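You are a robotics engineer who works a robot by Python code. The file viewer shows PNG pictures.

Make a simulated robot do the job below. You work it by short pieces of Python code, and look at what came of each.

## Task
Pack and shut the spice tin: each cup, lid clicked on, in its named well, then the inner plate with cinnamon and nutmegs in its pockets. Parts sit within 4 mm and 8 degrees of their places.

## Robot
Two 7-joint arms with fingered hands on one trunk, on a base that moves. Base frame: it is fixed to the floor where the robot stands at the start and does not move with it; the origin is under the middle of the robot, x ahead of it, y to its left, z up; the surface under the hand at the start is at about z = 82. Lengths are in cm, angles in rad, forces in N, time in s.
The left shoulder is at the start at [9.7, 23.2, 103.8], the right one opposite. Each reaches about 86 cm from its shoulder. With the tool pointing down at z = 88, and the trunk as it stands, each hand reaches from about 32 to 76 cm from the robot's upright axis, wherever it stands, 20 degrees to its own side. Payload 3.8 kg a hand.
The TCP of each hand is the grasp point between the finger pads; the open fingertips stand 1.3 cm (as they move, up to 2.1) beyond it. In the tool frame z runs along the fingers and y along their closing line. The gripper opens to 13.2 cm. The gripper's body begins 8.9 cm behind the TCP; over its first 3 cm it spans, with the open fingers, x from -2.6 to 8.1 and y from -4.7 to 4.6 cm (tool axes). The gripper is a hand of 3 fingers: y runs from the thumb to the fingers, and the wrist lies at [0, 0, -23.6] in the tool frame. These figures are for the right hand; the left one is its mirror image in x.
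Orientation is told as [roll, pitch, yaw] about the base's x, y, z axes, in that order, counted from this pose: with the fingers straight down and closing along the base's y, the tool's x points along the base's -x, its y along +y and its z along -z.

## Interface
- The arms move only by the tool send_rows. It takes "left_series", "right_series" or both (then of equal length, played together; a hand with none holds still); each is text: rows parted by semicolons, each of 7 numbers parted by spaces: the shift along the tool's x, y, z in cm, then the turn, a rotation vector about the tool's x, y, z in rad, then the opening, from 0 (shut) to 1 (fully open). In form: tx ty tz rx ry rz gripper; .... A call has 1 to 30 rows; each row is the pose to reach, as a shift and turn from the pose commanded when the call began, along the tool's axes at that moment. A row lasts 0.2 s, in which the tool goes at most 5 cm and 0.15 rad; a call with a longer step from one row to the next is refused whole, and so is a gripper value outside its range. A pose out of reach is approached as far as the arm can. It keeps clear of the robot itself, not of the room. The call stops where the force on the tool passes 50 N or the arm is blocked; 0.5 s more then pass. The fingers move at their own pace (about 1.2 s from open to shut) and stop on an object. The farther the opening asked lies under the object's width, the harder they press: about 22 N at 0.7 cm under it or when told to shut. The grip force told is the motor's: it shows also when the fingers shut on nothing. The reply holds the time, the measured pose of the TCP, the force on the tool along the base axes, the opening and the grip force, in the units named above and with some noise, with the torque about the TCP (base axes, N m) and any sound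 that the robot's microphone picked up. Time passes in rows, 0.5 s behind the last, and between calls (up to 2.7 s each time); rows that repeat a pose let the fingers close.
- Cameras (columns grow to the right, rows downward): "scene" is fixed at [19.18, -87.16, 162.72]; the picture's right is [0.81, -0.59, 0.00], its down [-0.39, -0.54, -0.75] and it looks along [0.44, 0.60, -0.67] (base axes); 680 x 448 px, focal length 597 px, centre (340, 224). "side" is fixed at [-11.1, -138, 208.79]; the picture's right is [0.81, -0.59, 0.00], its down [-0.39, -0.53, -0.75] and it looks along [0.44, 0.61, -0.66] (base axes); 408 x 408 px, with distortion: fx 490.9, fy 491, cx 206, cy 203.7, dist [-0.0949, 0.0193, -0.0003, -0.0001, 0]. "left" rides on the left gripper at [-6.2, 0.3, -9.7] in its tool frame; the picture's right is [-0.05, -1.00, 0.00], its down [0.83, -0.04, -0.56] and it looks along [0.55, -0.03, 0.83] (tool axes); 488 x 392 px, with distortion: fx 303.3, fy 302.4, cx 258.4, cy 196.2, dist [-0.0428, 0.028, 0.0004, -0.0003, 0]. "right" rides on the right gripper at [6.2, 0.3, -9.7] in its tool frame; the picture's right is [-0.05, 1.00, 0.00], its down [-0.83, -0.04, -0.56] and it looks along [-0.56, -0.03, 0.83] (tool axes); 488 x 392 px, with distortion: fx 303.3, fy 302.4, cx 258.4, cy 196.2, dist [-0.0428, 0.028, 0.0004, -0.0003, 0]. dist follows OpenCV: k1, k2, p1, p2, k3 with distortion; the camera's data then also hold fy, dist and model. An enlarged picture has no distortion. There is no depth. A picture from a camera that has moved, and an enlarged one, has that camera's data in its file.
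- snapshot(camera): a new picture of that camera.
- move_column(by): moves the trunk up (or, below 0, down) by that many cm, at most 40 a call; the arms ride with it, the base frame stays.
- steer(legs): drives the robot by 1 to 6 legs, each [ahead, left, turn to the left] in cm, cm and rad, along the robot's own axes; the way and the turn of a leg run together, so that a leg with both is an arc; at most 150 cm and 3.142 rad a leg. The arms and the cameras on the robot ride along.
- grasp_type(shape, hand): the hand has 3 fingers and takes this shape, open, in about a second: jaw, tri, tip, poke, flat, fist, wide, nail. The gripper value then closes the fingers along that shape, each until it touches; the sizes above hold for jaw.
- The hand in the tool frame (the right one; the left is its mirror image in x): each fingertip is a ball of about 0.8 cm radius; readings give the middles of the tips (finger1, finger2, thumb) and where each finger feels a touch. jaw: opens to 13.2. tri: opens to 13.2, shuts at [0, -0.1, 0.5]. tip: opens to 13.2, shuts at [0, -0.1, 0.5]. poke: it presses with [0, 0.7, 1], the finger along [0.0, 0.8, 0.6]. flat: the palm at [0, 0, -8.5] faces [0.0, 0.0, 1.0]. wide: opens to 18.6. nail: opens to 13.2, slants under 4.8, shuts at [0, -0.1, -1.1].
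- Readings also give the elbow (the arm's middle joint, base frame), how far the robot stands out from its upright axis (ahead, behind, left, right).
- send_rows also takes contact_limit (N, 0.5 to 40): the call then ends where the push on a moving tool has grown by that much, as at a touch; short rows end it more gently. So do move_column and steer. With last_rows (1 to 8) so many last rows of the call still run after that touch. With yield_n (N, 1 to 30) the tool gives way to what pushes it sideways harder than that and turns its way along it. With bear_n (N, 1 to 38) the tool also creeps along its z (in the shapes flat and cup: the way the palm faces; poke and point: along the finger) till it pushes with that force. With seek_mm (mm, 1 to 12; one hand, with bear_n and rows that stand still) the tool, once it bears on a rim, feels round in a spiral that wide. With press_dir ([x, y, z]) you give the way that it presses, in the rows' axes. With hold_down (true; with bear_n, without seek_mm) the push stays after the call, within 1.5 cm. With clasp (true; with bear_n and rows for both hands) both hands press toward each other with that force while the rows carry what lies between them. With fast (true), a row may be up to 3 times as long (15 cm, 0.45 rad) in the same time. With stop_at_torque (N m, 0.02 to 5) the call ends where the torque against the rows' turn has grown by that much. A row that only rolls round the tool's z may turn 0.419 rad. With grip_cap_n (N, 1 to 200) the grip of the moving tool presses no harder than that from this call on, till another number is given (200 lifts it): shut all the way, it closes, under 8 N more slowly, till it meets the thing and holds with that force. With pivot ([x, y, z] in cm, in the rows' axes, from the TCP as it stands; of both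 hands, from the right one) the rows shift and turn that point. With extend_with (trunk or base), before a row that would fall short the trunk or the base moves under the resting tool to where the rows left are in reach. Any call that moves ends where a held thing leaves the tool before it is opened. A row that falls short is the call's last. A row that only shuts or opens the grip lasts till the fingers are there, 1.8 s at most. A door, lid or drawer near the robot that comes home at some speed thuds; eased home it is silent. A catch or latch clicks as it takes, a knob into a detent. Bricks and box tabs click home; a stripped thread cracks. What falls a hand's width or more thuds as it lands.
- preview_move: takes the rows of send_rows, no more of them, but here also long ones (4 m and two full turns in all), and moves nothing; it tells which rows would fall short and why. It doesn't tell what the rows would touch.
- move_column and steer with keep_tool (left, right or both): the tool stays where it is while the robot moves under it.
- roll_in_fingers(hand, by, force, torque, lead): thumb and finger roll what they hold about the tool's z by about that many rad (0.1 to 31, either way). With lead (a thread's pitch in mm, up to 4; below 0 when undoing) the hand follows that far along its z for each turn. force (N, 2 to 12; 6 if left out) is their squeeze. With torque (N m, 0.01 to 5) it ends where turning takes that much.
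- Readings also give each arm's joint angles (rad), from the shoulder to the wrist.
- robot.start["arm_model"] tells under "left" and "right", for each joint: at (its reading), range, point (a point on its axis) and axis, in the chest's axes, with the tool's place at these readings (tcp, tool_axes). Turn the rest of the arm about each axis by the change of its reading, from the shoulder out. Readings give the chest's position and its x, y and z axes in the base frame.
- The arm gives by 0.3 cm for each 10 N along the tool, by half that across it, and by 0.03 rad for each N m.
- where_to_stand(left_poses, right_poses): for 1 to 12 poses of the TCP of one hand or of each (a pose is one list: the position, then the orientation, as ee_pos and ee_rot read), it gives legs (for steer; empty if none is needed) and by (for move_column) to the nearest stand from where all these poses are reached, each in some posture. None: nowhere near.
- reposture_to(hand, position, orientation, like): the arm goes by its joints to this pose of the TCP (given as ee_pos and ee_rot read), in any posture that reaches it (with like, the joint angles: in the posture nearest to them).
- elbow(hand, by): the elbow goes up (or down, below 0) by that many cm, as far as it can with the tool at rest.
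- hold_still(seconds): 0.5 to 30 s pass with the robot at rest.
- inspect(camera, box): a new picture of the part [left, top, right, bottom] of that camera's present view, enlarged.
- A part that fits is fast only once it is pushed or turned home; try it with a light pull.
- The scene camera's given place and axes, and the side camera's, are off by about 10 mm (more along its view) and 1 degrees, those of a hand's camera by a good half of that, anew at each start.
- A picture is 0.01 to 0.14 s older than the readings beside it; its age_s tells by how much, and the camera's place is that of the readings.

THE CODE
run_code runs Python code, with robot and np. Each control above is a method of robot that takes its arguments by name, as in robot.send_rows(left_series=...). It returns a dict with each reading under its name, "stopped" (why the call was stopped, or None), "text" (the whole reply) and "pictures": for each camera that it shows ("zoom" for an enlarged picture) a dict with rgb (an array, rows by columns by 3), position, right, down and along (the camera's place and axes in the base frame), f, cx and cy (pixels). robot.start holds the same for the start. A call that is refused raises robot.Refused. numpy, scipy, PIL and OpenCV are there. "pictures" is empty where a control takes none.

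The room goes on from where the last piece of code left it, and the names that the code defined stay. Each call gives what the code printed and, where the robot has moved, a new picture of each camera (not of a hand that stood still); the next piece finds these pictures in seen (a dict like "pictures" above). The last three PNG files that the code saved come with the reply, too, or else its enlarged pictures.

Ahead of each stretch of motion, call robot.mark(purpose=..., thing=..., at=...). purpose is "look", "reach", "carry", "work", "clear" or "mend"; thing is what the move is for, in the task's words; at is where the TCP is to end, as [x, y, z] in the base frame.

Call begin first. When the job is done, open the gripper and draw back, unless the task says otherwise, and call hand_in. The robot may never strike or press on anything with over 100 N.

Request:
begin()

```text
The code runs in /workdir/runs/start0.
time: 0.0
left_ee_pos: [43.95, -0.49, 107.5]
left_ee_rot: [0.0, 0.002, -0.001]
left_ft_force: [0.0, -0.3, -1.3]
left_wrist_torque: [0.0, 0.01, -0.03]
left_finger_gap: 13.2
left_grip_force: 0.0
left_shape: jaw
left_fingertips: [[-1.11, 7.39, 0.51], [1.21, 7.4, 0.45], [0.02, -7.57, 0.37]]
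left_joint angles: [2.484, 0.71, -1.049, 1.48, -1.152, 1.984, -0.096]
left_elbow: [38.84, 25.8, 117.96]
right_ee_pos: [35.33, -39.67, 115.28]
right_ee_rot: [0.0, 0.0, 0.0]
right_ft_force: [-0.8, 0.0, -0.4]
right_wrist_torque: [0.03, -0.01, 0.01]
right_finger_gap: 13.19
right_grip_force: 0.1
right_shape: jaw
right_fingertips: [[1.15, 7.36, 0.53], [-1.15, 7.42, 0.46], [-0.01, -7.5, 0.38]]
right_joint angles: [0.85, 2.388, 0.187, 1.531, 2.389, -2.011, -1.225]
right_elbow: [9.98, -46.51, 124.41]
trunk travel left (down, up): [-32.5, 15.7]
robot x, y, heading: [0.02, 0.28, -0.0]
stands out: [52.7, 28.3, 32.8, 54.4]
chest position: [5.0, -0.04, 102.52]
chest axes: [[0.8578, 0.0, -0.514], [0.0, 1.0, 0.0], [0.514, 0.0, 0.8578]]
at 0 s; pictures: scene, right, left, side
```

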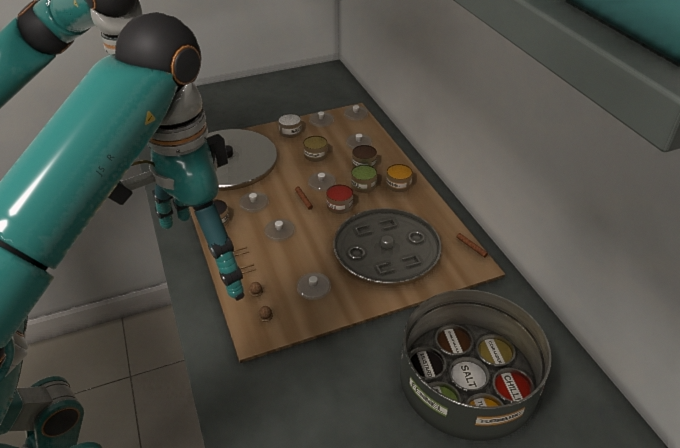

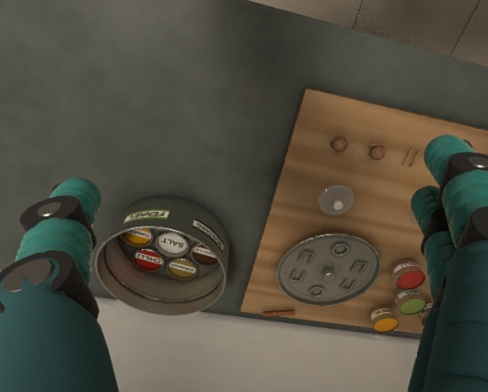

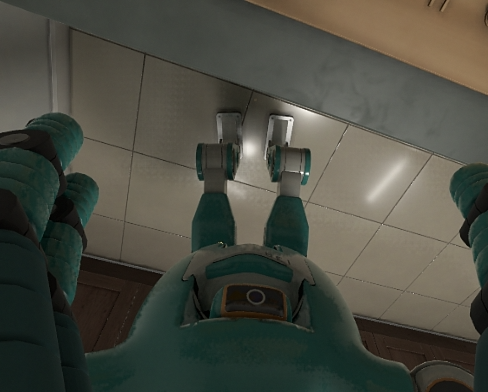

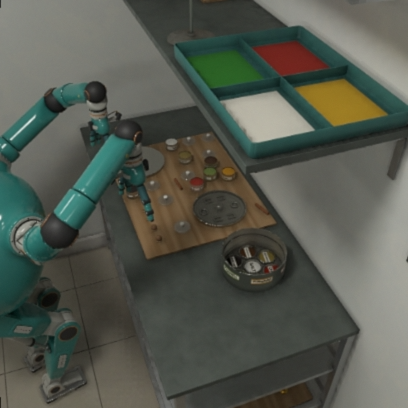

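```python
import numpy as np, cv2
from PIL import Image
print(robot.start.keys())
for k,v in robot.start.items():
    if k not in('pictures','text'): print(k,v)
for k,p in robot.start['pictures'].items():
    print(k,{a:b for a,b in p.items() if a!='rgb'})
def save(p,name):
    Image.fromarray(p['rgb'] if isinstance(p,dict) else p).save(name)
z1=robot.inspect(camera='scene',box=[390,280,570,448])['pictures']['zoom']; save(z1,'z1.png')
z2=robot.inspect(camera='scene',box=[260,90,430,220])['pictures']['zoom']; save(z2,'z2.png')
z3=robot.inspect(camera='scene',box=[320,190,510,300])['pictures']['zoom']; save(z3,'z3.png')
print({a:b for a,b in z1.items() if a!='rgb'}, z1['rgb'].shape)
```

```text
dict_keys(['stopped', 'text', 'time', 'left_ee_pos', 'left_ee_rot', 'left_ft_force', 'left_wrist_torque', 'left_finger_gap', 'left_grip_force', 'left_shape', 'left_fingertips', 'left_joint angles', 'left_elbow', 'right_ee_pos', 'right_ee_rot', 'right_ft_force', 'right_wrist_torque', 'right_finger_gap', 'right_grip_force', 'right_shape', 'right_fingertips', 'right_joint angles', 'right_elbow', 'trunk travel left (down, up)', 'robot x, y, heading', 'stands out', 'chest position', 'chest axes', 'pictures', 'arm_model'])
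stopped None
time 0.0
left_ee_pos [43.95, -0.49, 107.5]
left_ee_rot [0.0, 0.002, -0.001]
left_ft_force [0.0, -0.3, -1.3]
left_wrist_torque [0.0, 0.01, -0.03]
left_finger_gap 13.2
left_grip_force 0.0
left_shape jaw
left_fingertips [[-1.11, 7.39, 0.51], [1.21, 7.4, 0.45], [0.02, -7.57, 0.37]]
left_joint angles [2.484, 0.71, -1.049, 1.48, -1.152, 1.984, -0.096]
left_elbow [38.84, 25.8, 117.96]
right_ee_pos [35.33, -39.67, 115.28]
right_ee_rot [0.0, 0.0, 0.0]
right_ft_force [-0.8, 0.0, -0.4]
right_wrist_torque [0.03, -0.01, 0.01]
right_finger_gap 13.19
right_grip_force 0.1
right_shape jaw
right_fingertips [[1.15, 7.36, 0.53], [-1.15, 7.42, 0.46], [-0.01, -7.5, 0.38]]
right_joint angles [0.85, 2.388, 0.187, 1.531, 2.389, -2.011, -1.225]
right_elbow [9.98, -46.51, 124.41]
trunk travel left (down, up) [-32.5, 15.7]
robot x, y, heading [0.02, 0.28, -0.0]
stands out [52.7, 28.3, 32.8, 54.4]
chest position [5.0, -0.04, 102.52]
chest axes [[0.8578, 0.0, -0.514], [0.0, 1.0, 0.0], [0.514, 0.0, 0.8578]]
arm_model {'left': {'at': [2.48343, 0.71122, -1.04912, 1.48004, -1.15174, 1.98444, -0.09669], 'range': [[-1.15192, 2.96706], [-0.40143, 2.56563], [-2.56563, 2.56563], [0.03491, 2.51327], [-2.86234, 2.86234], [-2.00713, 2.00713], [-3.00197, 3.00197]], 'point': [[2.0, 17.39, 0.0], [3.25, 23.21, 3.49], [8.67, 24.83, 11.33], [20.79, 25.86, 30.57], [21.24, 17.93, 36.6], [18.6, -0.52, 44.5], [21.43, -0.52, 39.78]], 'axis': [[0.0, -0.9553, -0.2955], [-0.7911, -0.1808, 0.5844], [-0.5607, -0.1676, -0.8109], [0.8077, -0.3262, -0.4912], [0.1306, 0.9113, -0.3904], [0.8539, 0.0968, 0.5114], [-0.5138, 0.0001, 0.8579]], 'slides': [False, False, False, False, False, False, False], 'tcp': [30.75, -0.52, 24.22], 'tool_axes': [[-0.8579, -0.0002, -0.5138], [-0.0002, 1.0, -0.0002], [0.5138, -0.0001, -0.8579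]]}, 'right': {'at': [0.8505, 2.38726, 0.18675, 1.53013, 2.38988, -2.00992, -1.22452], 'range': [[-1.15192, 2.96706], [-0.40143, 2.56563], [-2.56563, 2.56563], [0.03491, 2.51327], [-2.86234, 2.86234], [-2.00713, 2.00713], [-3.00197, 3.00197]], 'point': [[2.0, -17.39, 0.0], [3.53, -24.09, 0.66], [-0.06, -31.19, 6.16], [-6.87, -46.77, 21.29], [-3.17, -46.05, 30.52], [7.18, -39.84, 46.76], [10.01, -39.84, 42.05]], 'axis': [[0.0, -0.9553, 0.2955], [-0.6596, -0.2221, -0.718], [-0.3712, -0.7345, 0.5681], [-0.7647, 0.5889, 0.2617], [0.5112, 0.3071, 0.8027], [0.2908, -0.9407, 0.1747], [0.5146, -0.0002, -0.8574]], 'slides': [False, False, False, False, False, False, False], 'tcp': [19.34, -39.84, 26.5], 'tool_axes': [[-0.8574, 0.0002, -0.5146], [0.0003, 1.0, -0.0001], [0.5146, -0.0002, -0.8574]]}}
scene {'position': array([ 19.18, -87.16, 162.72]), 'right': array([ 0.8064, -0.5914,  0.    ]), 'down': array([-0.3939, -0.5371, -0.746 ]), 'along': array([ 0.4411,  0.6015, -0.666 ]), 'f': 596.9, 'cx': 340.0, 'cy': 224.0, 'age_s': 0.092}
right {'position': array([ 29.23, -39.46, 124.99]), 'right': array([ 5.290e-02,  9.986e-01, -1.000e-04]), 'down': array([ 0.8299, -0.044 ,  0.5561]), 'along': array([ 0.5554, -0.0296, -0.8311]), 'f': 303.3, 'cx': 258.4, 'cy': 196.2, 'fy': 302.4, 'dist': array([-0.0428,  0.028 ,  0.0004, -0.0003,  0.    ]), 'model': 'radial', 'age_s': 0.095}
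left {'position': array([ 50.22,  -0.2 , 117.09]), 'right': array([ 0.0522, -0.9986,  0.001 ]), 'down': array([-0.8303, -0.0428,  0.5558]), 'along': array([-0.555 , -0.0298, -0.8313]), 'f': 303.3, 'cx': 258.4, 'cy': 196.2, 'fy': 302.4, 'dist': array([-0.0428,  0.028 ,  0.0004, -0.0003,  0.    ]), 'model': 'radial', 'age_s': 0.09}
side {'position': array([ -11.1 , -138.  ,  208.79]), 'right': array([ 0.8093, -0.5873,  0.    ]), 'down': array([-0.3859, -0.5318, -0.7538]), 'along': array([ 0.4428,  0.6101, -0.6571]), 'f': 490.9, 'cx': 206.0, 'cy': 203.7, 'fy': 491.0, 'dist': array([-0.0949,  0.0193, -0.0003, -0.0001,  0.    ]), 'model': 'radial', 'age_s': 0.113}
{'position': array([ 19.18, -87.16, 162.72]), 'right': array([ 0.8064, -0.5914,  0.    ]), 'down': array([-0.3939, -0.5371, -0.746 ]), 'along': array([ 0.4411,  0.6015, -0.666 ]), 'f': 1591.8, 'cx': -33.3, 'cy': -149.3, 'age_s': 0.092} (448, 680, 3)
at 0 s; pictures: z1.png, z2.png, z3.png
```

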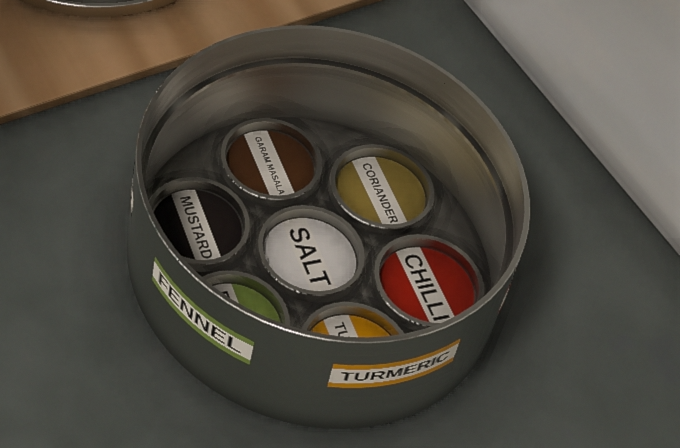

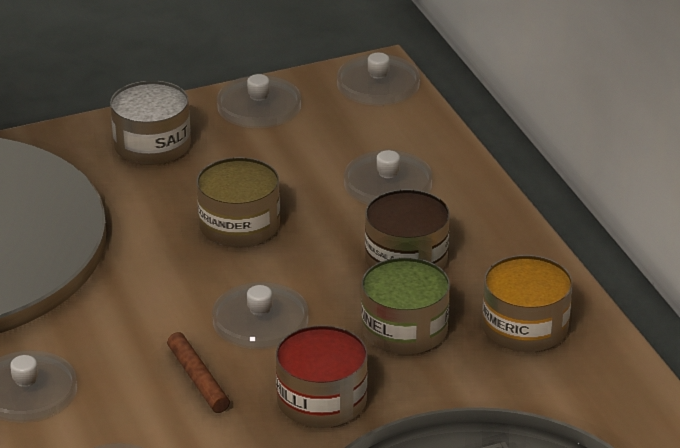

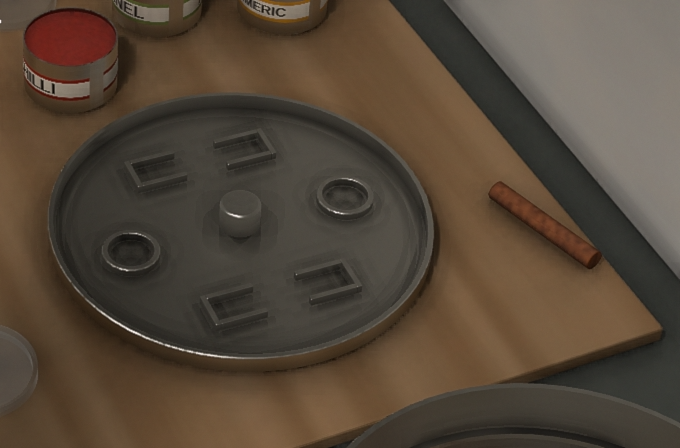

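```python
z1=robot.inspect(camera='scene',box=[180,110,350,250])['pictures']['zoom']; save(z1,'z1.png')
z2=robot.inspect(camera='scene',box=[190,210,360,340])['pictures']['zoom']; save(z2,'z2.png')
z3=robot.inspect(camera='side',box=[100,120,260,260])['pictures']['zoom']; save(z3,'z3.png')
```

```text
at 0 s; pictures: z1.png, z2.png, z3.png
```

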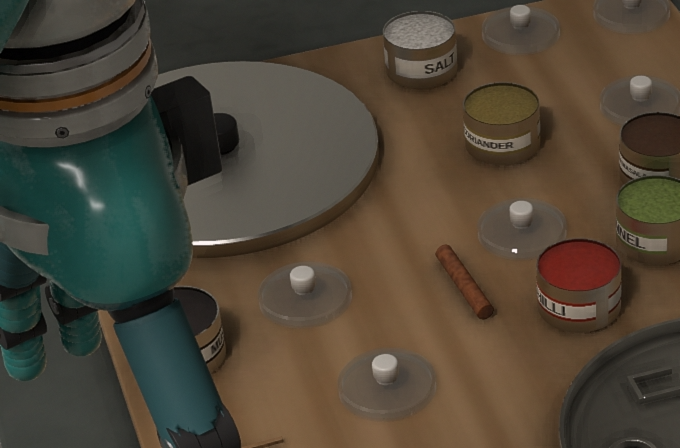

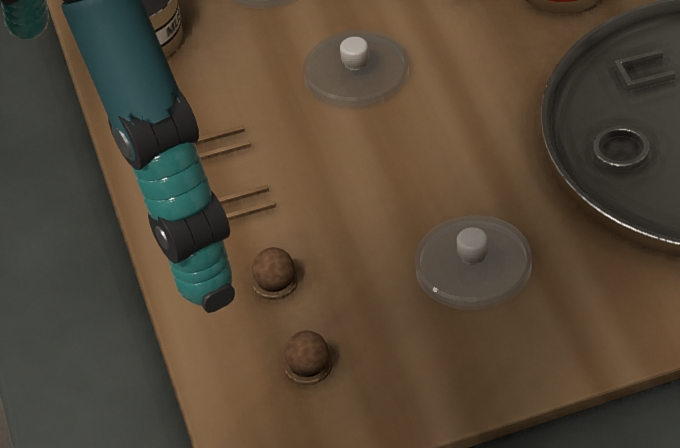

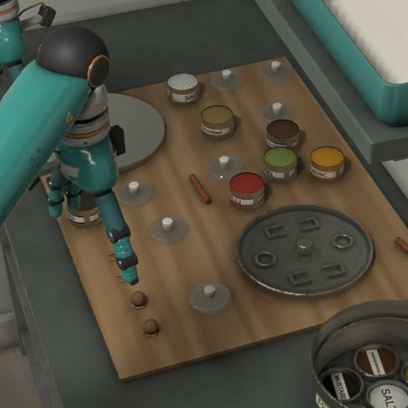

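```python
z1=robot.inspect(camera='right',box=[80,180,250,330])['pictures']['zoom']; save(z1,'z1.png')
z2=robot.inspect(camera='right',box=[250,210,440,350])['pictures']['zoom']; save(z2,'z2.png')
z3=robot.inspect(camera='right',box=[300,110,450,230])['pictures']['zoom']; save(z3,'z3.png')
```

```text
at 0 s; pictures: z1.png, z2.png, z3.png
```

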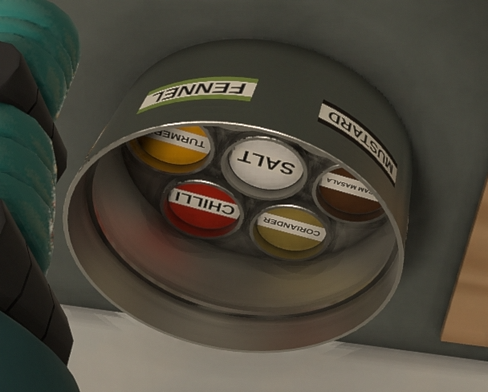

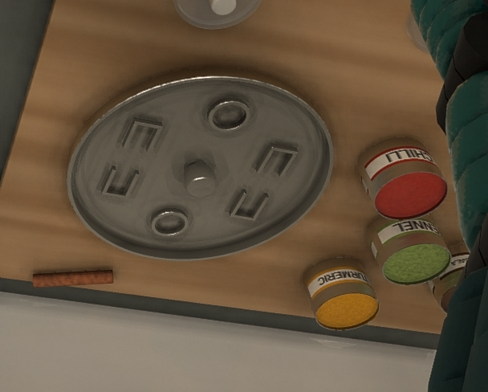

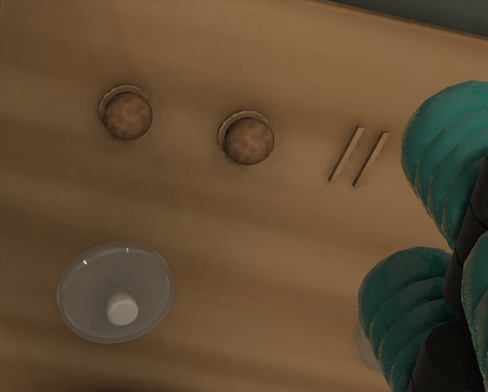

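```python
from scipy.spatial.transform import Rotation as Rot
from scipy.optimize import least_squares
np.set_printoptions(precision=2,suppress=True,linewidth=160)
def camR(p): return np.array([p['right'],p['down'],p['along']],float)
def Kd(p):
    K=np.array([[p['f'],0,p['cx']],[0,p.get('fy',p['f']),p['cy']],[0,0,1.]])
    return K,np.array(p.get('dist',np.zeros(5)),float)
def ray(p,u,v):
    K,d=Kd(p)
    x=cv2.undistortPoints(np.array([[[u,v]]],float),K,d)[0,0]
    r=camR(p).T@np.array([x[0],x[1],1.]); return np.array(p['position'],float),r/np.linalg.norm(r)
def onz(p,u,v,z):
    o,r=ray(p,u,v); return o+r*(z-o[2])/r[2]
def proj(p,X):
    X=np.atleast_2d(np.array(X,float)); K,d=Kd(p)
    Y=(X-p['position'])@camR(p).T
    return cv2.projectPoints(Y,np.zeros(3),np.zeros(3),K,d)[0][:,0]
def tri(obs):
    A=np.zeros((3,3));b=np.zeros(3);rs=[]
    for p,u,v in obs:
        o,r=ray(p,u,v);M=np.eye(3)-np.outer(r,r);A+=M;b+=M@o;rs.append((o,M))
    X=np.linalg.solve(A,b)
    return X,[float(np.linalg.norm(M@(X-o))) for o,M in rs]
P0=robot.start['pictures']; S=P0['scene'];R=P0['right'];D=P0['side']
pairs={'bcorner_near':((239,359),(306,89)),'bcorner_far':((505,275),(241,312)),
'nut1':((265.3,312.5),(339.3,145)),'nut2':((256,288.3),(376.7,152)),'lid knob':((313,279),(337.6,205)),'plate knob':((387,241),(328,272)),
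'salt well':((468,375),(173,243)),'chilli top':((340,192.5),(411,280)),'turm top':((399,171),(385,325)),'cinn':((472,244),(279,313))}
for k,(a,b) in pairs.items(): print(k,*tri([(S,*a),(R,*b)]))
```

```text
bcorner_near [ 39.08 -34.07  86.37] [0.18077075665266581, 0.18077075665266742]
bcorner_far [ 85.39 -46.    85.61] [0.33498420004693746, 0.33498420004692503]
nut1 [ 46.44 -29.59  87.72] [0.04060702940774735, 0.040607029407759634]
nut2 [ 47.64 -24.52  88.09] [0.05659202964258209, 0.056592029642571005]
lid knob [ 56.03 -29.03  88.64] [0.279947552670006, 0.27994755267001575]
plate knob [ 72.55 -28.67  87.31] [0.72522249499255, 0.7252224949925236]
salt well [ 65.55 -56.54  85.05] [0.3307051222622198, 0.33070512226225085]
chilli top [ 72.45 -14.55  89.76] [0.5527573483525444, 0.5527573483525415]
turm top [ 85.77 -16.56  90.  ] [0.7831386421428186, 0.7831386421428348]
cinn [ 85.32 -37.81  86.52] [0.6206769199935424, 0.6206769199935424]
at 0 s; pictures: none, as the robot has not moved
```

```python
R0=np.diag([-1.,1,-1])
def toolR(rpy): return Rot.from_euler('xyz',rpy).as_matrix()@R0
def tips(st,h): return np.array(st[h+'_ee_pos'])+np.array(st[h+'_fingertips'])@toolR(st[h+'_ee_rot']).T
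st=robot.start
def overlay(p,pts,name,rad=None,scale=1):
    im=np.ascontiguousarray(p['rgb']).copy()
    if scale!=1: im=cv2.resize(im,None,fx=scale,fy=scale,interpolation=cv2.INTER_CUBIC)
    for X in np.atleast_2d(pts):
        u=proj(p,X)[0]
        if np.abs(u).max()>5000: continue
        c=tuple(int(round(((a+.5)*scale-.5)*16)) for a in u)
        cv2.circle(im,c,16,(255,0,255),-1,cv2.LINE_AA,4)
        if rad:
            dd=(X-p['position'])@np.array(p['along'])
            cv2.circle(im,c,int(rad*p['f']/dd*16*scale),(255,255,0),1,cv2.LINE_AA,4)
    save(im,name)
T=np.vstack([tips(st,'right'),tips(st,'left')]); print(T)
z1=robot.inspect(camera='scene',box=[120,170,300,310])['pictures']['zoom']; overlay(z1,T,'z1.png',0.8)
z2=robot.inspect(camera='side',box=[70,100,190,240])['pictures']['zoom']; overlay(z2,T,'z2.png',0.8)
overlay(R,T[:3],'z3.png',0.8,2)
```

```text
[[ 34.18 -32.31 114.75]
 [ 36.48 -32.25 114.82]
 [ 35.34 -47.17 114.9 ]
 [ 45.07   6.9  106.99]
 [ 42.75   6.91 107.05]
 [ 43.92  -8.06 107.13]]
at 0 s; pictures: z1.png, z2.png, z3.png
```

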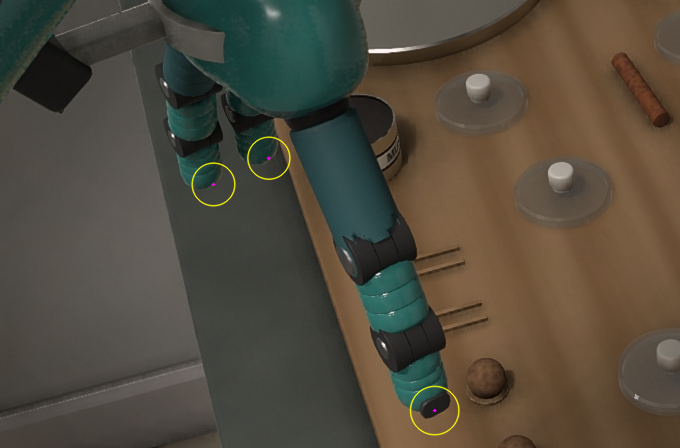

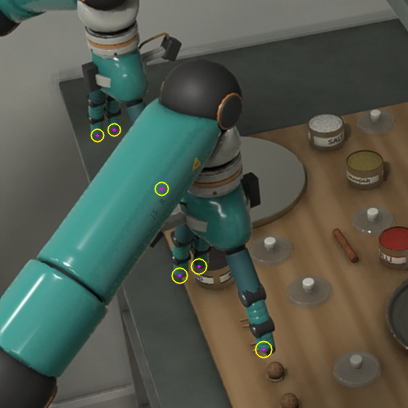

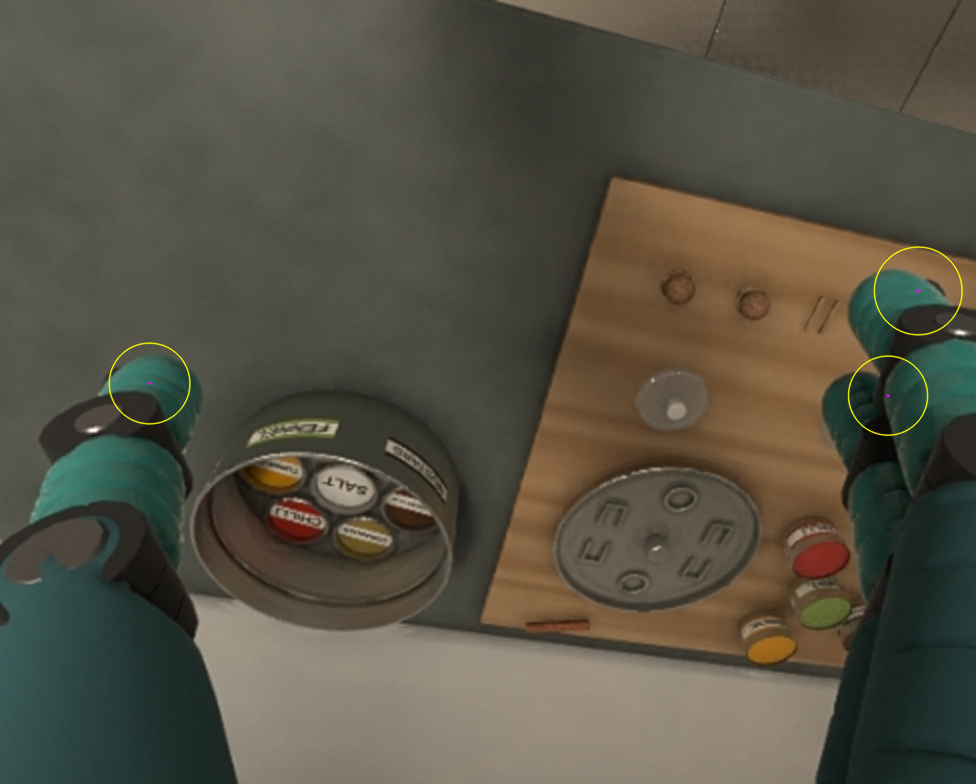

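```python
L=P0['left']
zl=robot.inspect(camera='left',box=[368,0,488,96])['pictures']['zoom']; save(zl,'z1.png')
zs=robot.inspect(camera='side',box=[130,190,300,300])['pictures']['zoom']; save(zs,'z2.png')
zr=robot.inspect(camera='right',box=[300,110,450,230])['pictures']['zoom']
zs2=robot.inspect(camera='scene',box=[190,210,360,340])['pictures']['zoom']
for nm,px in {'counter edge':[(150,200),(205,440)],'backedge':[(340,61),(678,440)],'left edge':[(200,85)]}.items():
    print(nm,[onz(S,*a,82) for a in px])
print([onz(R,*a,82) for a in [(250,0),(487,65)]],[onz(L,*a,82) for a in [(5,5),(440,158)]])
```

```text
counter edge [array([44.6 , 15.81, 82.  ]), array([ 29.2 , -40.51,  82.  ])]
backedge [array([114.98,  43.48,  82.  ]), array([ 84.31, -80.93,  82.  ])]
left edge [array([75.54, 54.72, 82.  ])]
[array([ 29.51, -40.49,  82.  ]), array([38.39, -9.28, 82.  ])] [array([48.24, 24.67, 82.  ]), array([ 34.  , -24.71,  82.  ])]
at 0 s; pictures: z1.png, z2.png
```

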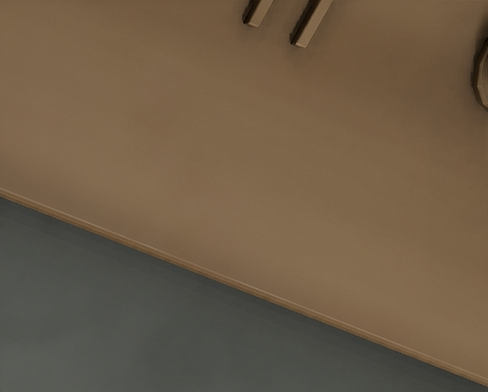

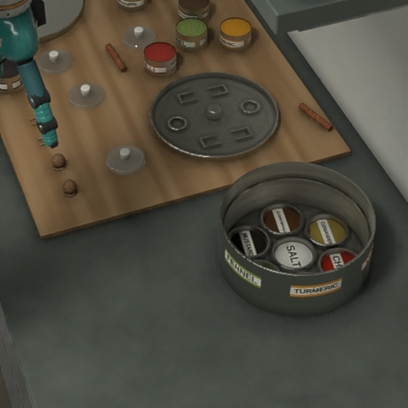

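```python
print(tri([(zl,251,24),(zr,360,127)]),tri([(zl,299,44),(zr,386,133)]))
for z in (82.6,83,84):
    print(z,onz(zl,251,24,z),onz(zr,360,127,z),onz(zl,299,44,z),onz(zr,386,133,z))
print('board corners',[onz(S,*a,82.8) for a in [(239,359),(505,275),(359,103)]],[onz(R,*a,82.8) for a in [(306,89),(241,312)]],[onz(zs,*a,82.8) for a in [(41,236),(351,153)]])
# shelf
print('shelf corner', tri([(S,674,149),(D,248,171)]))
print('shelf edge',[onz(S,*a,125) for a in [(674,149),(455,0)]],[onz(D,*a,125) for a in [(248,171),(123,0)]])
```

```text
(array([ 50.27, -16.96,  82.33]), [0.16245879557213816, 0.16245879557214588]) (array([ 49.74, -16.98,  84.61]), [0.38534124494073835, 0.38534124494073696])
82.6 [ 50.41 -16.92  82.6 ] [ 49.98 -17.06  82.6 ] [ 50.07 -18.24  82.6 ] [ 50.36 -15.74  82.6 ]
83 [ 50.41 -16.72  83.  ] [ 49.78 -17.27  83.  ] [ 50.07 -18.03  83.  ] [ 50.16 -15.97  83.  ]
84 [ 50.41 -16.24  84.  ] [ 49.29 -17.8   84.  ] [ 50.08 -17.5   84.  ] [ 49.66 -16.53  84.  ]
board corners [array([ 39.82, -31.62,  82.8 ]), array([ 88.22, -44.21,  82.8 ]), array([104.04,  20.21,  82.8 ])] [array([ 40.2 , -33.57,  82.8 ]), array([ 88.85, -46.58,  82.8 ])] [array([ 40.16, -32.48,  82.8 ]), array([ 88.4 , -45.86,  82.8 ])]
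shelf corner (array([ 42.3 , -78.89, 148.61]), [0.0629984817976106, 0.06299848179760927])
shelf edge [array([ 81.26, -64.88, 125.  ]), array([ 91.9 , -19.83, 125.  ])] [array([ 63.16, -55.81, 125.  ]), array([104.38,  93.72, 125.  ])]
at 0 s; pictures: none, as the robot has not moved
```

```python
zz=robot.inspect(camera='side',box=[220,80,408,268])['pictures']['zoom']; save(zz,'z1.png')
zz2=robot.inspect(camera='scene',box=[430,0,680,170])['pictures']['zoom']; save(zz2,'z2.png')
zz3=robot.inspect(camera='side',box=[0,200,208,408])['pictures']['zoom']; save(zz3,'z3.png')
a,b=onz(D,358,331,82),onz(D,169,397,82); print('counter corners',a,b, onz(D,80,126,82))
n=(a-b)/np.linalg.norm(a-b); print(n,np.degrees(np.arctan2(n[1],n[0])))
def onplane(p,u,v,n,X):
    o,r=ray(p,u,v); return o+r*((X-o)@n)/(r@n)
print([onplane(D,*q,n,a) for q in [(390,177),(404,135)]])
```

```text
counter corners [ 77.17 -95.73  82.  ] [ 18.86 -79.49  82.  ] [58.55 62.05 82.  ]
[ 0.96 -0.27  0.  ] -15.571161056974974
[array([ 78.92, -89.44, 136.97]), array([ 78.82, -89.81, 149.21])]
at 0 s; pictures: z1.png, z2.png, z3.png
```

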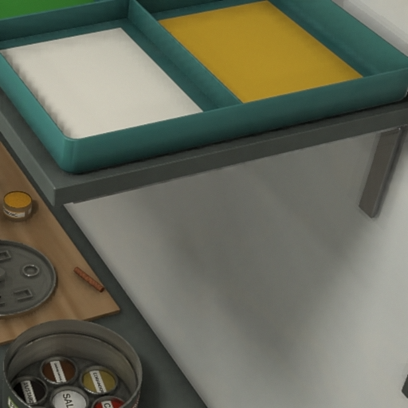

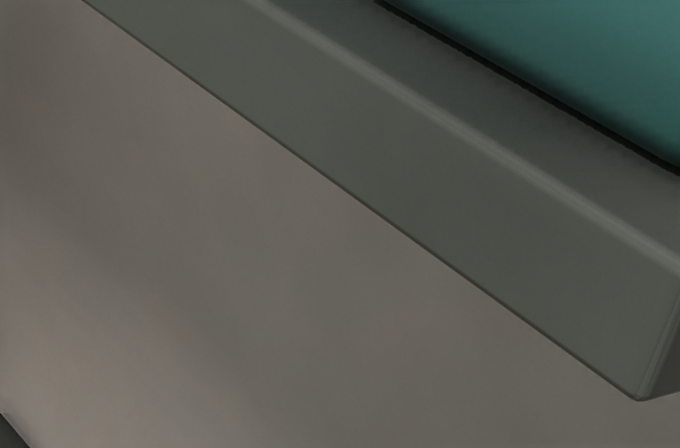

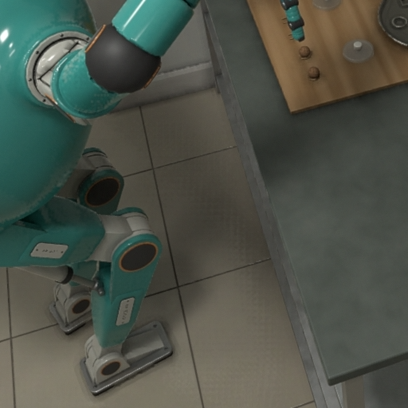

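```python
zA=robot.inspect(camera='scene',box=[260,90,430,220])['pictures']['zoom']
zB=robot.inspect(camera='scene',box=[180,110,350,250])['pictures']['zoom']
zC=robot.inspect(camera='scene',box=[320,190,510,300])['pictures']['zoom']
zT=robot.inspect(camera='scene',box=[390,280,570,448])['pictures']['zoom']
ZB=83.0
ang=np.radians(-15.7); U=np.array([np.cos(ang),np.sin(ang),0]); V=np.array([-np.sin(ang),np.cos(ang),0])
rough={}
for k,(p,u,v,z) in dict(salt=(zA,150,103,3.2),coriander=(zA,238,181,3.2),garam=(zA,407,215,3.2),fennel=(zA,405,285,3.2),turmeric=(zA,528,282,3.2),chilli=(zA,321,354,3.2),mustard=(zB,181,312,3.2),
  lidA=(zA,258,79,2.2),lidB=(zA,378,58,2.2),lidC=(zA,388,156,2.2),lidD=(zA,259,292,2.2),lidE=(zB,302,273,2.2),lidF=(zB,385,362,2.2),lidG=(zs2,472,237,2.2),
  plate=(zC,240,201,2.2),outer=(zB,218,122,3.5),st1a=(zA,175,339,.6),st1b=(zA,222,406,.6),st2a=(zC,494,188,.6),st2b=(zC,595,261,.6),nut1=(zs2,307,353,1.1),nut2=(zs2,273,269,1.1),
  w_salt=(zT,311,251,0),w_chilli=(zT,428,281,0),w_cor=(zT,381,187,0),w_garam=(zT,271,160,0),w_must=(zT,196,221,0)).items():
    X=onz(p,u,v,ZB+z); rough[k]=X; print(k,X,'uv',round(X@U,1),round(X@V,1))
print('cup dia',np.linalg.norm(onz(zA,276,354,86.2)-onz(zA,367,354,86.2)),'lid',np.linalg.norm(onz(zs2,416,262,83.5)-onz(zs2,532,262,83.5)),'knob',np.linalg.norm(onz(zs2,457,240,85)-onz(zs2,487,240,85)))
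print('plate',np.linalg.norm(onz(zC,49,225,84)-onz(zC,436,225,84)),'knob',np.linalg.norm(onz(zC,219,210,85)-onz(zC,262,210,85)))
print('tin rim',np.linalg.norm(onz(zT,133,170,91)-onz(zT,529,200,91)))
```

```text
salt [82.3 19.2 86.2] uv 74.0 40.8
coriander [81.79  7.67 86.2 ] uv 76.7 29.5
garam [88.38 -1.98 86.2 ] uv 85.6 22.0
fennel [83.66 -7.82 86.2 ] uv 82.7 15.1
turmeric [ 89.99 -12.08  86.2 ] uv 89.9 12.7
chilli [ 75.45 -10.24  86.2 ] uv 75.4 10.6
mustard [52.8   0.57 86.2 ] uv 50.7 14.8
lidA [91.09 18.73 85.2 ] uv 82.6 42.7
lidB [99.76 15.95 85.2 ] uv 91.7 42.3
lidC [92.53  5.37 85.2 ] uv 87.6 30.2
lidD [76.72 -1.98 85.2 ] uv 74.4 18.9
lidE [61.33  0.6  85.2 ] uv 58.9 17.2
lidF [61.08 -9.9  85.2 ] uv 61.5 7.0
lidG [ 58.11 -26.09  85.2 ] uv 63.0 -9.4
plate [ 75.27 -25.78  85.2 ] uv 79.4 -4.5
outer [64.33 17.17 86.5 ] uv 57.3 33.9
st1a [70.95 -1.09 83.6 ] uv 68.6 18.2
st1b [69.69 -8.13 83.6 ] uv 69.3 11.0
st2a [ 88.25 -31.9   83.6 ] uv 93.6 -6.8
st2b [ 88.52 -39.09  83.6 ] uv 95.8 -13.7
nut1 [ 47.73 -26.84  84.1 ] uv 53.2 -12.9
nut2 [ 49.19 -21.03  84.1 ] uv 53.0 -6.9
w_salt [ 67.41 -55.55  83.  ] uv 79.9 -35.2
w_chilli [ 71.4  -60.98  83.  ] uv 85.2 -39.4
w_cor [ 74.14 -54.82  83.  ] uv 86.2 -32.7
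w_garam [ 70.17 -49.4   83.  ] uv 80.9 -28.6
w_must [ 63.39 -50.    83.  ] uv 74.6 -31.0
cup dia 5.399650017009668 lid 6.008198663465038 knob 1.540957730792733
plate 20.58984828410172 knob 2.275911057524811
tin rim 21.44230360383912
at 0 s; pictures: 021_zoom.png, 022_zoom.png, 023_zoom.png
```

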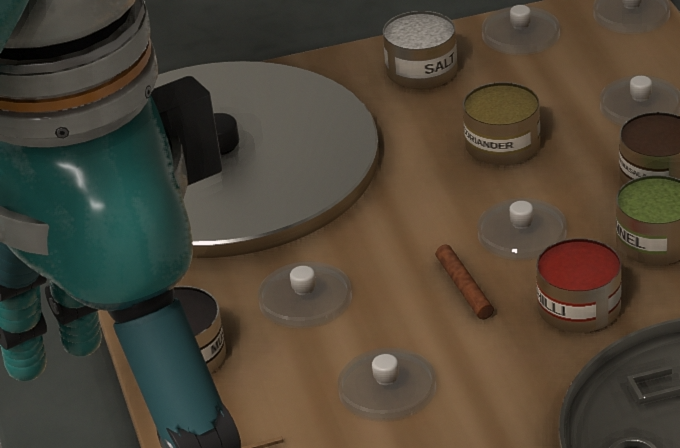

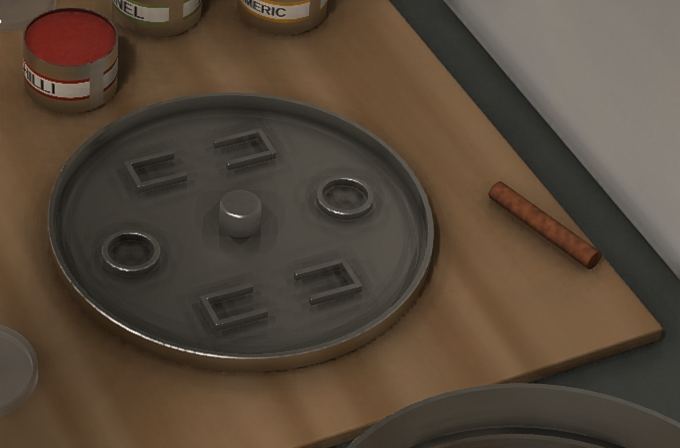

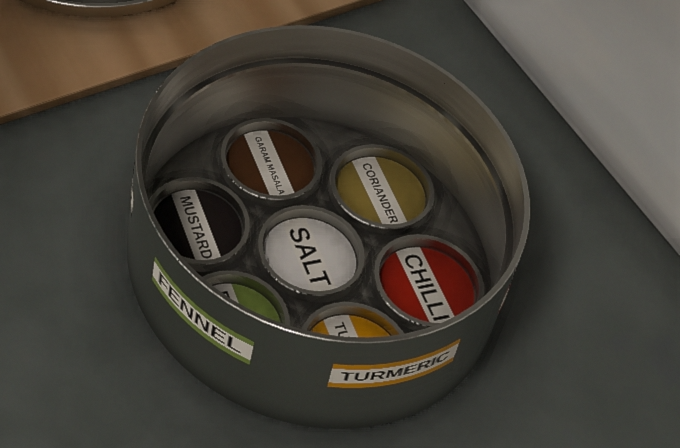

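```python
def pose(X,z,yaw): return [float(X[0]),float(X[1]),z,0,0,float(np.radians(yaw))]
sets={'all':[pose(rough['lidB'],85,20),pose(rough['lidB'],92,20),pose(rough['w_chilli'],88,-54),pose(rough['w_chilli'],99,-54),pose(rough['nut1'],84,0),pose(rough['mustard'],88,0),pose(rough['st2b'],84,70)],
'noB':[pose(rough['lidA'],85,20),pose(rough['lidC'],92,20),pose(rough['w_chilli'],88,-54),pose(rough['w_chilli'],99,-54),pose(rough['nut1'],84,0),pose(rough['mustard'],88,0),pose(rough['st2b'],84,70)],
'near':[pose(rough['turmeric'],88,0),pose(rough['lidD'],85,0),pose(rough['w_chilli'],88,-54),pose(rough['w_chilli'],99,-54),pose(rough['nut1'],84,0),pose(rough['mustard'],88,0),pose(rough['st2b'],84,70)]}
for k,s in sets.items():
    r=robot.where_to_stand(right_poses=s); print(k,r['text'] if isinstance(r,dict) and 'text' in r else r)
print('knee',onplane(zz3,140,256,np.array([0,1.,0]),np.array([0,-14,0.])),onplane(zz3,162,252,np.array([0,1.,0]),np.array([0,-14,0.])),'toe',onz(zz3,172,352,1),onz(zz3,160,322,1),'heel',onz(zz3,93,394,1))
```

```text
all legs: None
by: None
noB legs: None
by: None
near legs: None
by: None
knee [ 10.57 -14.    40.87] [ 15.11 -14.    38.38] toe [ 10.83 -13.93   1.  ] [11.87 -5.01  1.  ] heel [ -8.36 -12.75   1.  ]
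at 0 s; pictures: scene, side
```

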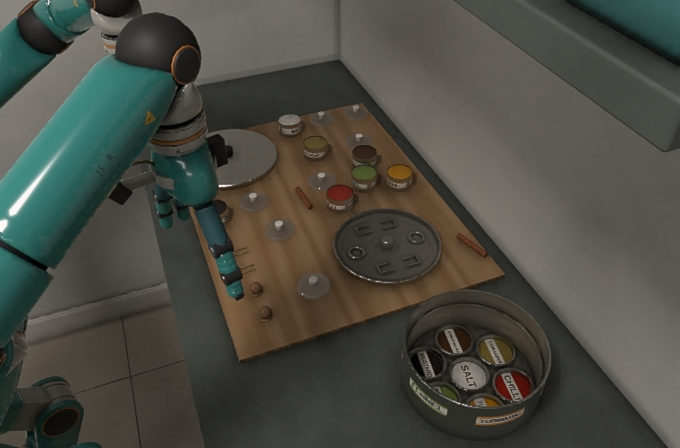

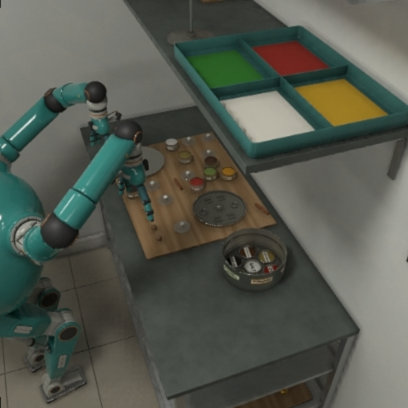

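```python
AM=robot.start['arm_model']
def fk(h,q,full=False):
    m=AM[h]; Rr=np.eye(3); t=np.zeros(3); pts=[];axs=[]
    for i in range(7):
        p=np.array(m['point'][i]);a=np.array(m['axis'][i]);a=a/np.linalg.norm(a)
        pts.append(Rr@p+t);axs.append(Rr@a)
        Ri=Rot.from_rotvec(a*(q[i]-m['at'][i])).as_matrix()
        t=Rr@(p-Ri@p)+t; Rr=Rr@Ri
    X=Rr@np.array(m['tcp'])+t; Rt=Rr@np.array(m['tool_axes']).T
    return (X,Rt,np.array(pts),np.array(axs)) if full else (X,Rt)
C=np.array(st['chest axes']).T; c0=np.array(st['chest position'])
X,Rt,pts,axs=fk('right',st['right_joint angles'],True); print(C@X+c0,C@Rt); print(pts@C.T+c0)
print(np.linalg.norm(pts[1]-pts[3]),np.linalg.norm(pts[3]-pts[5]),np.linalg.norm(pts[5]-X))
for k,s in {'lidB':[pose(rough['lidB'],85,20)],'chilli':[pose(rough['w_chilli'],88,-54)],'chilli0':[pose(rough['w_chilli'],88,0)],'nut':[pose(rough['nut1'],84,0)],'must':[pose(rough['mustard'],88,0)],'st2':[pose(rough['st2b'],84,70)],'st2-':[pose(rough['st2b'],84,-100)],
  'turm':[pose(rough['turmeric'],88,0)],'turm+tin':[pose(rough['turmeric'],88,0),pose(rough['w_chilli'],88,-54)],'must+tin':[pose(rough['mustard'],88,0),pose(rough['w_must'],88,-54)],'salt+tin':[pose(rough['salt'],88,30),pose(rough['w_salt'],88,0)]}.items():
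    r=robot.where_to_stand(right_poses=s); print(k,r['legs'],r['by'])
```

```text
[ 35.18 -39.89 115.3 ] [[-1. -0. -0.]
 [-0.  1. -0.]
 [ 0. -0. -1.]]
[[  6.72 -17.43 101.49]
 [  8.37 -24.13 101.27]
 [  8.11 -31.23 107.84]
 [ 10.05 -46.79 124.33]
 [ 17.97 -46.06 130.34]
 [ 35.2  -39.84 138.93]
 [ 35.2  -39.85 133.44]]
32.374979619662625 29.902313283366194 23.629075309627712
lidB [[22.5, 37.5, 0.0], [0.0, 0.0, 1.047]] 0.0
chilli [[7.5, -15.0, 0.0], [0.0, 0.0, 0.524]] 0.0
chilli0 [[7.5, -15.0, 0.0], [0.0, 0.0, 0.524]] 0.0
nut [] 0.0
must [[0.0, 7.5, 0.0]] 0.0
st2 None None
st2- None None
turm [[15.0, 15.0, 0.0], [0.0, 0.0, 0.524]] 0.0
turm+tin [[7.5, -15.0, 0.0], [0.0, 0.0, 1.047]] 0.0
must+tin [[7.5, -7.5, 0.0], [0.0, 0.0, 0.262]] 10.0
salt+tin [[7.5, -15.0, 0.0], [0.0, 0.0, 1.571]] 10.0
at 0 s; pictures: scene, side
```

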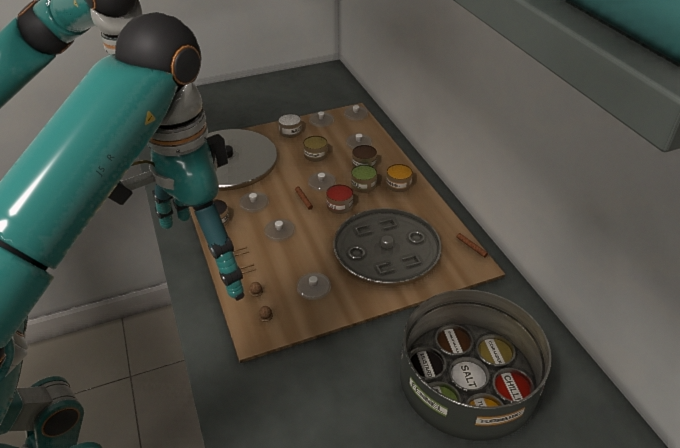

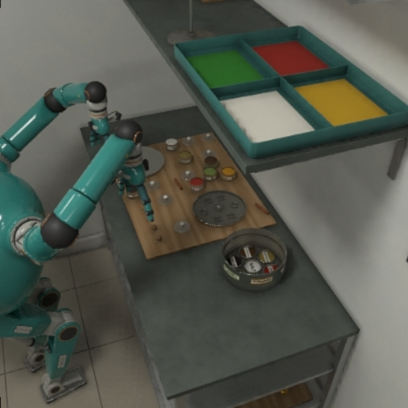

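```python
zz=robot.inspect(camera='side',box=[0,120,220,340])['pictures']['zoom']
pts=[[x,0,z] for x in range(0,31,5) for z in range(70,121,10)]
overlay(zz,np.array(pts,float),'z1.png',None,2)
overlay(L,np.array(pts,float),'z2.png',None,2)
print(np.round(proj(zz,[[20,0,80],[20,0,100],[10,0,80]])*2), np.round(proj(L,[[20,0,80],[20,0,100],[10,0,80]])*2))
for q in [(88,345),(190,255),(243,245),(300,255),(372,310)]: print(q,ray(L,*q)[1])
r=robot.preview_move(right_series='-25 20 25 0 0 0 1'); print(r['text'], r.keys())
```

```text
[[220. 423.]
 [178. 274.]
 [126. 464.]] [[494. 449.]
 [482. 694.]
 [490. 537.]]
(88, 345) [-0.8   0.41 -0.44]
(190, 255) [-0.7   0.18 -0.69]
(243, 245) [-0.68  0.01 -0.73]
(300, 255) [-0.69 -0.17 -0.7 ]
(372, 310) [-0.75 -0.37 -0.55]
right hand would fall short: row 1 (row 1: joint 2 at its end (1 is at the shoulder); short by 8.7 cm and 0.0 rad; another posture of the arm reaches the last pose; with extend_with the robot looks for a place from which the rows are in reach)
right fingertips at the last pose, as now bent (base frame): [[59.1, -12.5, 89.8], [61.5, -12.5, 89.8], [60.3, -27.4, 89.9]] dict_keys(['stopped', 'text', 'right hand would fall short', 'right fingertips at the last pose, as now bent (base frame)', 'pictures'])
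at 0 s; pictures: scene, side, z1.png, z2.png
```

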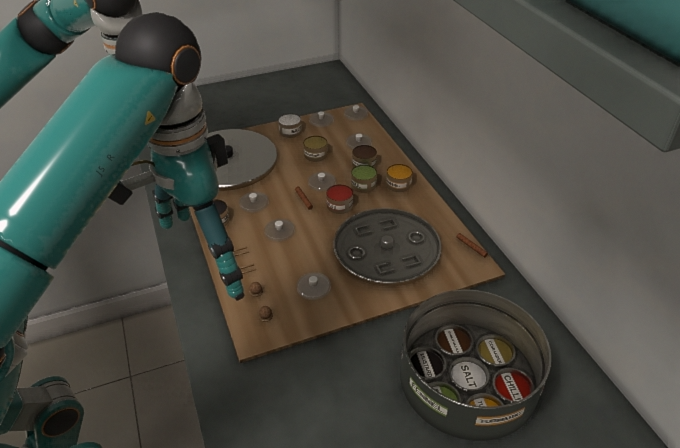

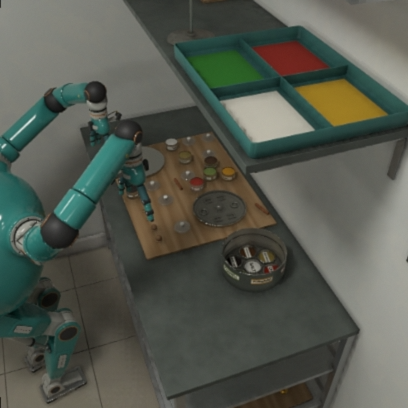

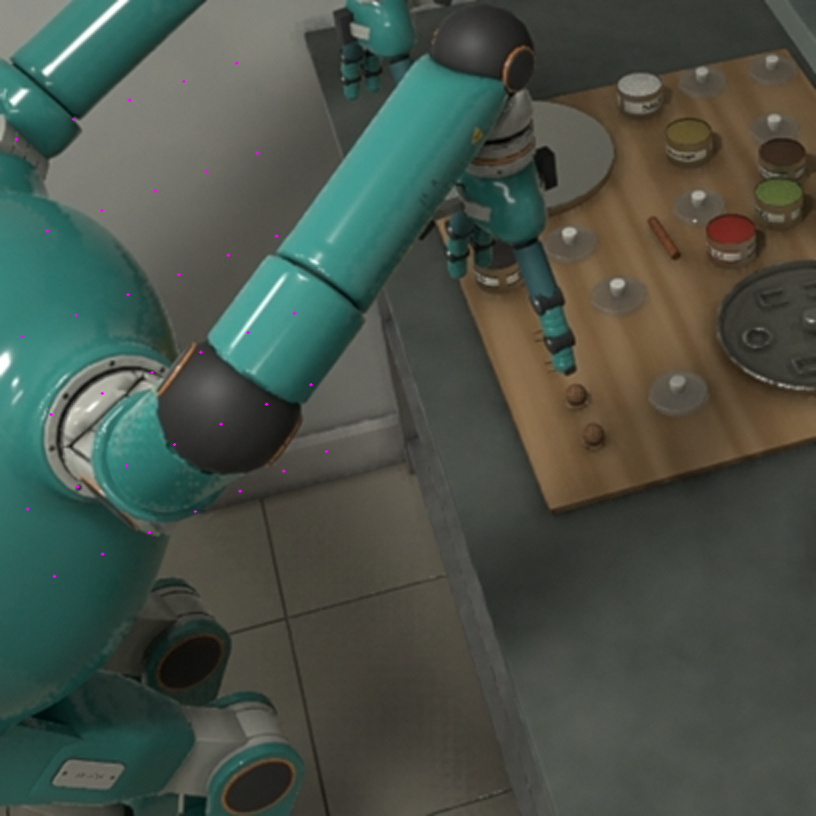

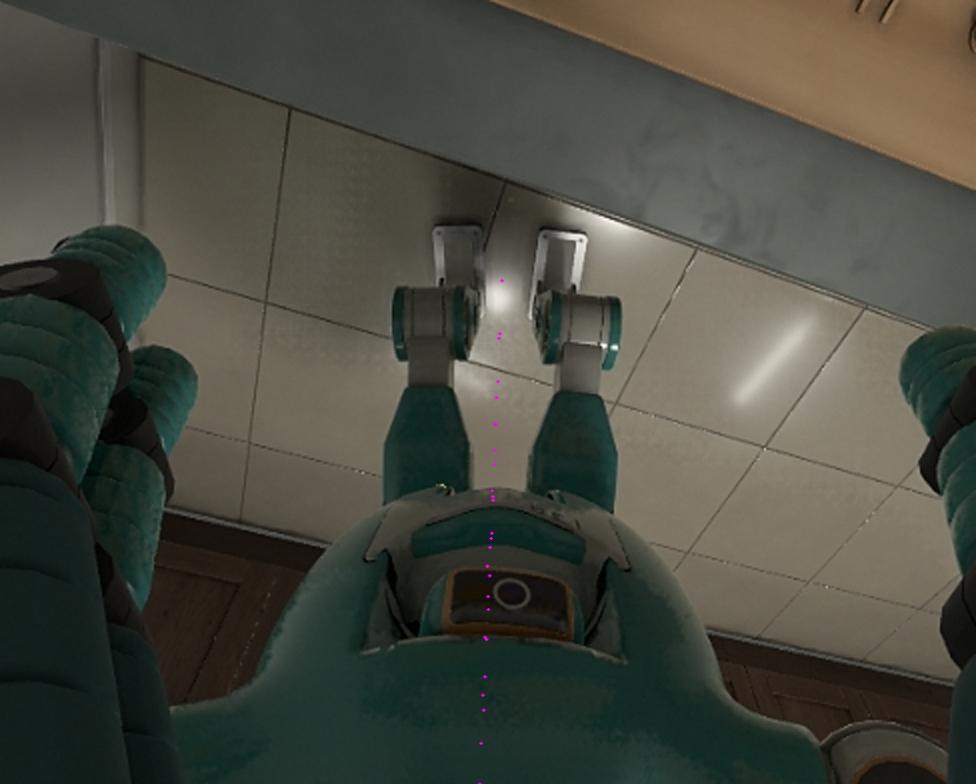

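```python
def Rz(a): return Rot.from_euler('z',a).as_matrix()
def ik(h,Xc,Rc,q0,wm=0.02,iters=80,qpref=None):
    rg=np.array(AM[h]['range']); q=np.array(q0,float); mid=rg.mean(1); half=(rg[:,1]-rg[:,0])/2
    for it in range(iters):
        X,Rt,pts,axs=fk(h,q,True)
        e=np.r_[(Xc-X)/30,Rot.from_matrix(Rc@Rt.T).as_rotvec()]
        J=np.vstack([np.cross(axs,X-pts).T/30,axs.T])
        Ji=J.T@np.linalg.inv(J@J.T+1e-3*np.eye(6))
        g=-((q-mid)/half)**5/half*1.0 if qpref is None else (np.array(qpref)-q)*0.2
        dq=Ji@e+(np.eye(7)-np.linalg.pinv(J)@J)@g*(0.5 if it<iters-15 else 0)
        n=np.abs(dq).max()
        if n>0.3: dq*=0.3/n
        q=np.clip(q+dq,rg[:,0],rg[:,1])
    X,Rt,pts,axs=fk(h,q,True)
    err=np.linalg.norm(Xc-X)+30*np.linalg.norm(Rot.from_matrix(Rc@Rt.T).as_rotvec())
    return q,err,np.minimum(q-rg[:,0],rg[:,1]-q),pts
rng=np.random.default_rng(0); rg=np.array(AM['right']['range'])
for rel,yaw in [((55,-25,88),-30),((35,-65,88),-30),((60,0,88),0)]:
    Xc=C.T@(np.array(rel)-c0); Rc=C.T@Rz(np.radians(yaw))@R0; sols=[]
    for t in range(30):
        q,e,m,pts=ik('right',Xc,Rc,rng.uniform(rg[:,0],rg[:,1]))
        if e<0.1 and not any(np.abs(q-s).max()<0.4 for s in sols):
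            sols.append(q); print(rel,q,'margin',m.min().round(2),'elbow',C@pts[3]+c0)
```

```text
(55, -25, 88) [ 2.51 -0.22  1.93  1.67 -1.76 -1.61 -1.95] margin 0.18 elbow [ 34.39  -3.39 110.01]
(55, -25, 88) [ 2.27  1.33 -1.58  1.67 -1.29  1.51  2.9 ] margin 0.1 elbow [ 32.41 -44.57 112.5 ]
(55, -25, 88) [ 2.52 -0.22  1.95  1.67  1.37  1.59  1.19] margin 0.18 elbow [ 34.33  -3.43 110.37]
(55, -25, 88) [ 2.16  1.32 -1.43  1.67  1.8  -1.58 -0.22] margin 0.43 elbow [ 32.72 -44.93 110.72]
(55, -25, 88) [-0.64  2.55  1.22  1.47  2.03 -1.41 -0.38] margin 0.01 elbow [ 30.2  -41.33 115.23]
(35, -65, 88) [ 1.61  2.21 -1.34  1.5   2.   -1.43 -1.35] margin 0.35 elbow [  7.53 -53.56 114.56]
(35, -65, 88) [2.33 0.81 1.8  1.5  1.27 1.5  0.32] margin 0.5 elbow [ 38.31 -35.31 112.75]
(35, -65, 88) [ 1.    2.29 -1.01  1.48 -0.86  1.25  1.67] margin 0.27 elbow [  9.7  -51.02 119.27]
(35, -65, 88) [-0.46  1.61  1.13  1.42 -1.48  1.74  1.9 ] margin 0.26 elbow [  6.88 -56.37 106.25]
(35, -65, 88) [ 1.41  2.23 -1.22  1.49 -1.06  1.38  1.76] margin 0.34 elbow [  8.   -52.92 116.  ]
(35, -65, 88) [-0.5   1.62  1.16  1.42  1.68 -1.73 -1.25] margin 0.28 elbow [  6.82 -56.31 106.68]
(60, 0, 88) [ 2.6  -0.39  2.11  1.09  1.4   1.62  1.44] margin 0.01 elbow [ 30.19   1.04 109.61]
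(60, 0, 88) [ 2.38  0.6  -1.64  1.09 -1.18  1.5   2.53] margin 0.47 elbow [ 40.75 -22.86 112.63]
(60, 0, 88) [ 2.28  0.59 -1.45  1.09  1.8  -1.6  -0.58] margin 0.41 elbow [ 41.38 -23.35 110.14]
at 0 s; pictures: none, as the robot has not moved
```

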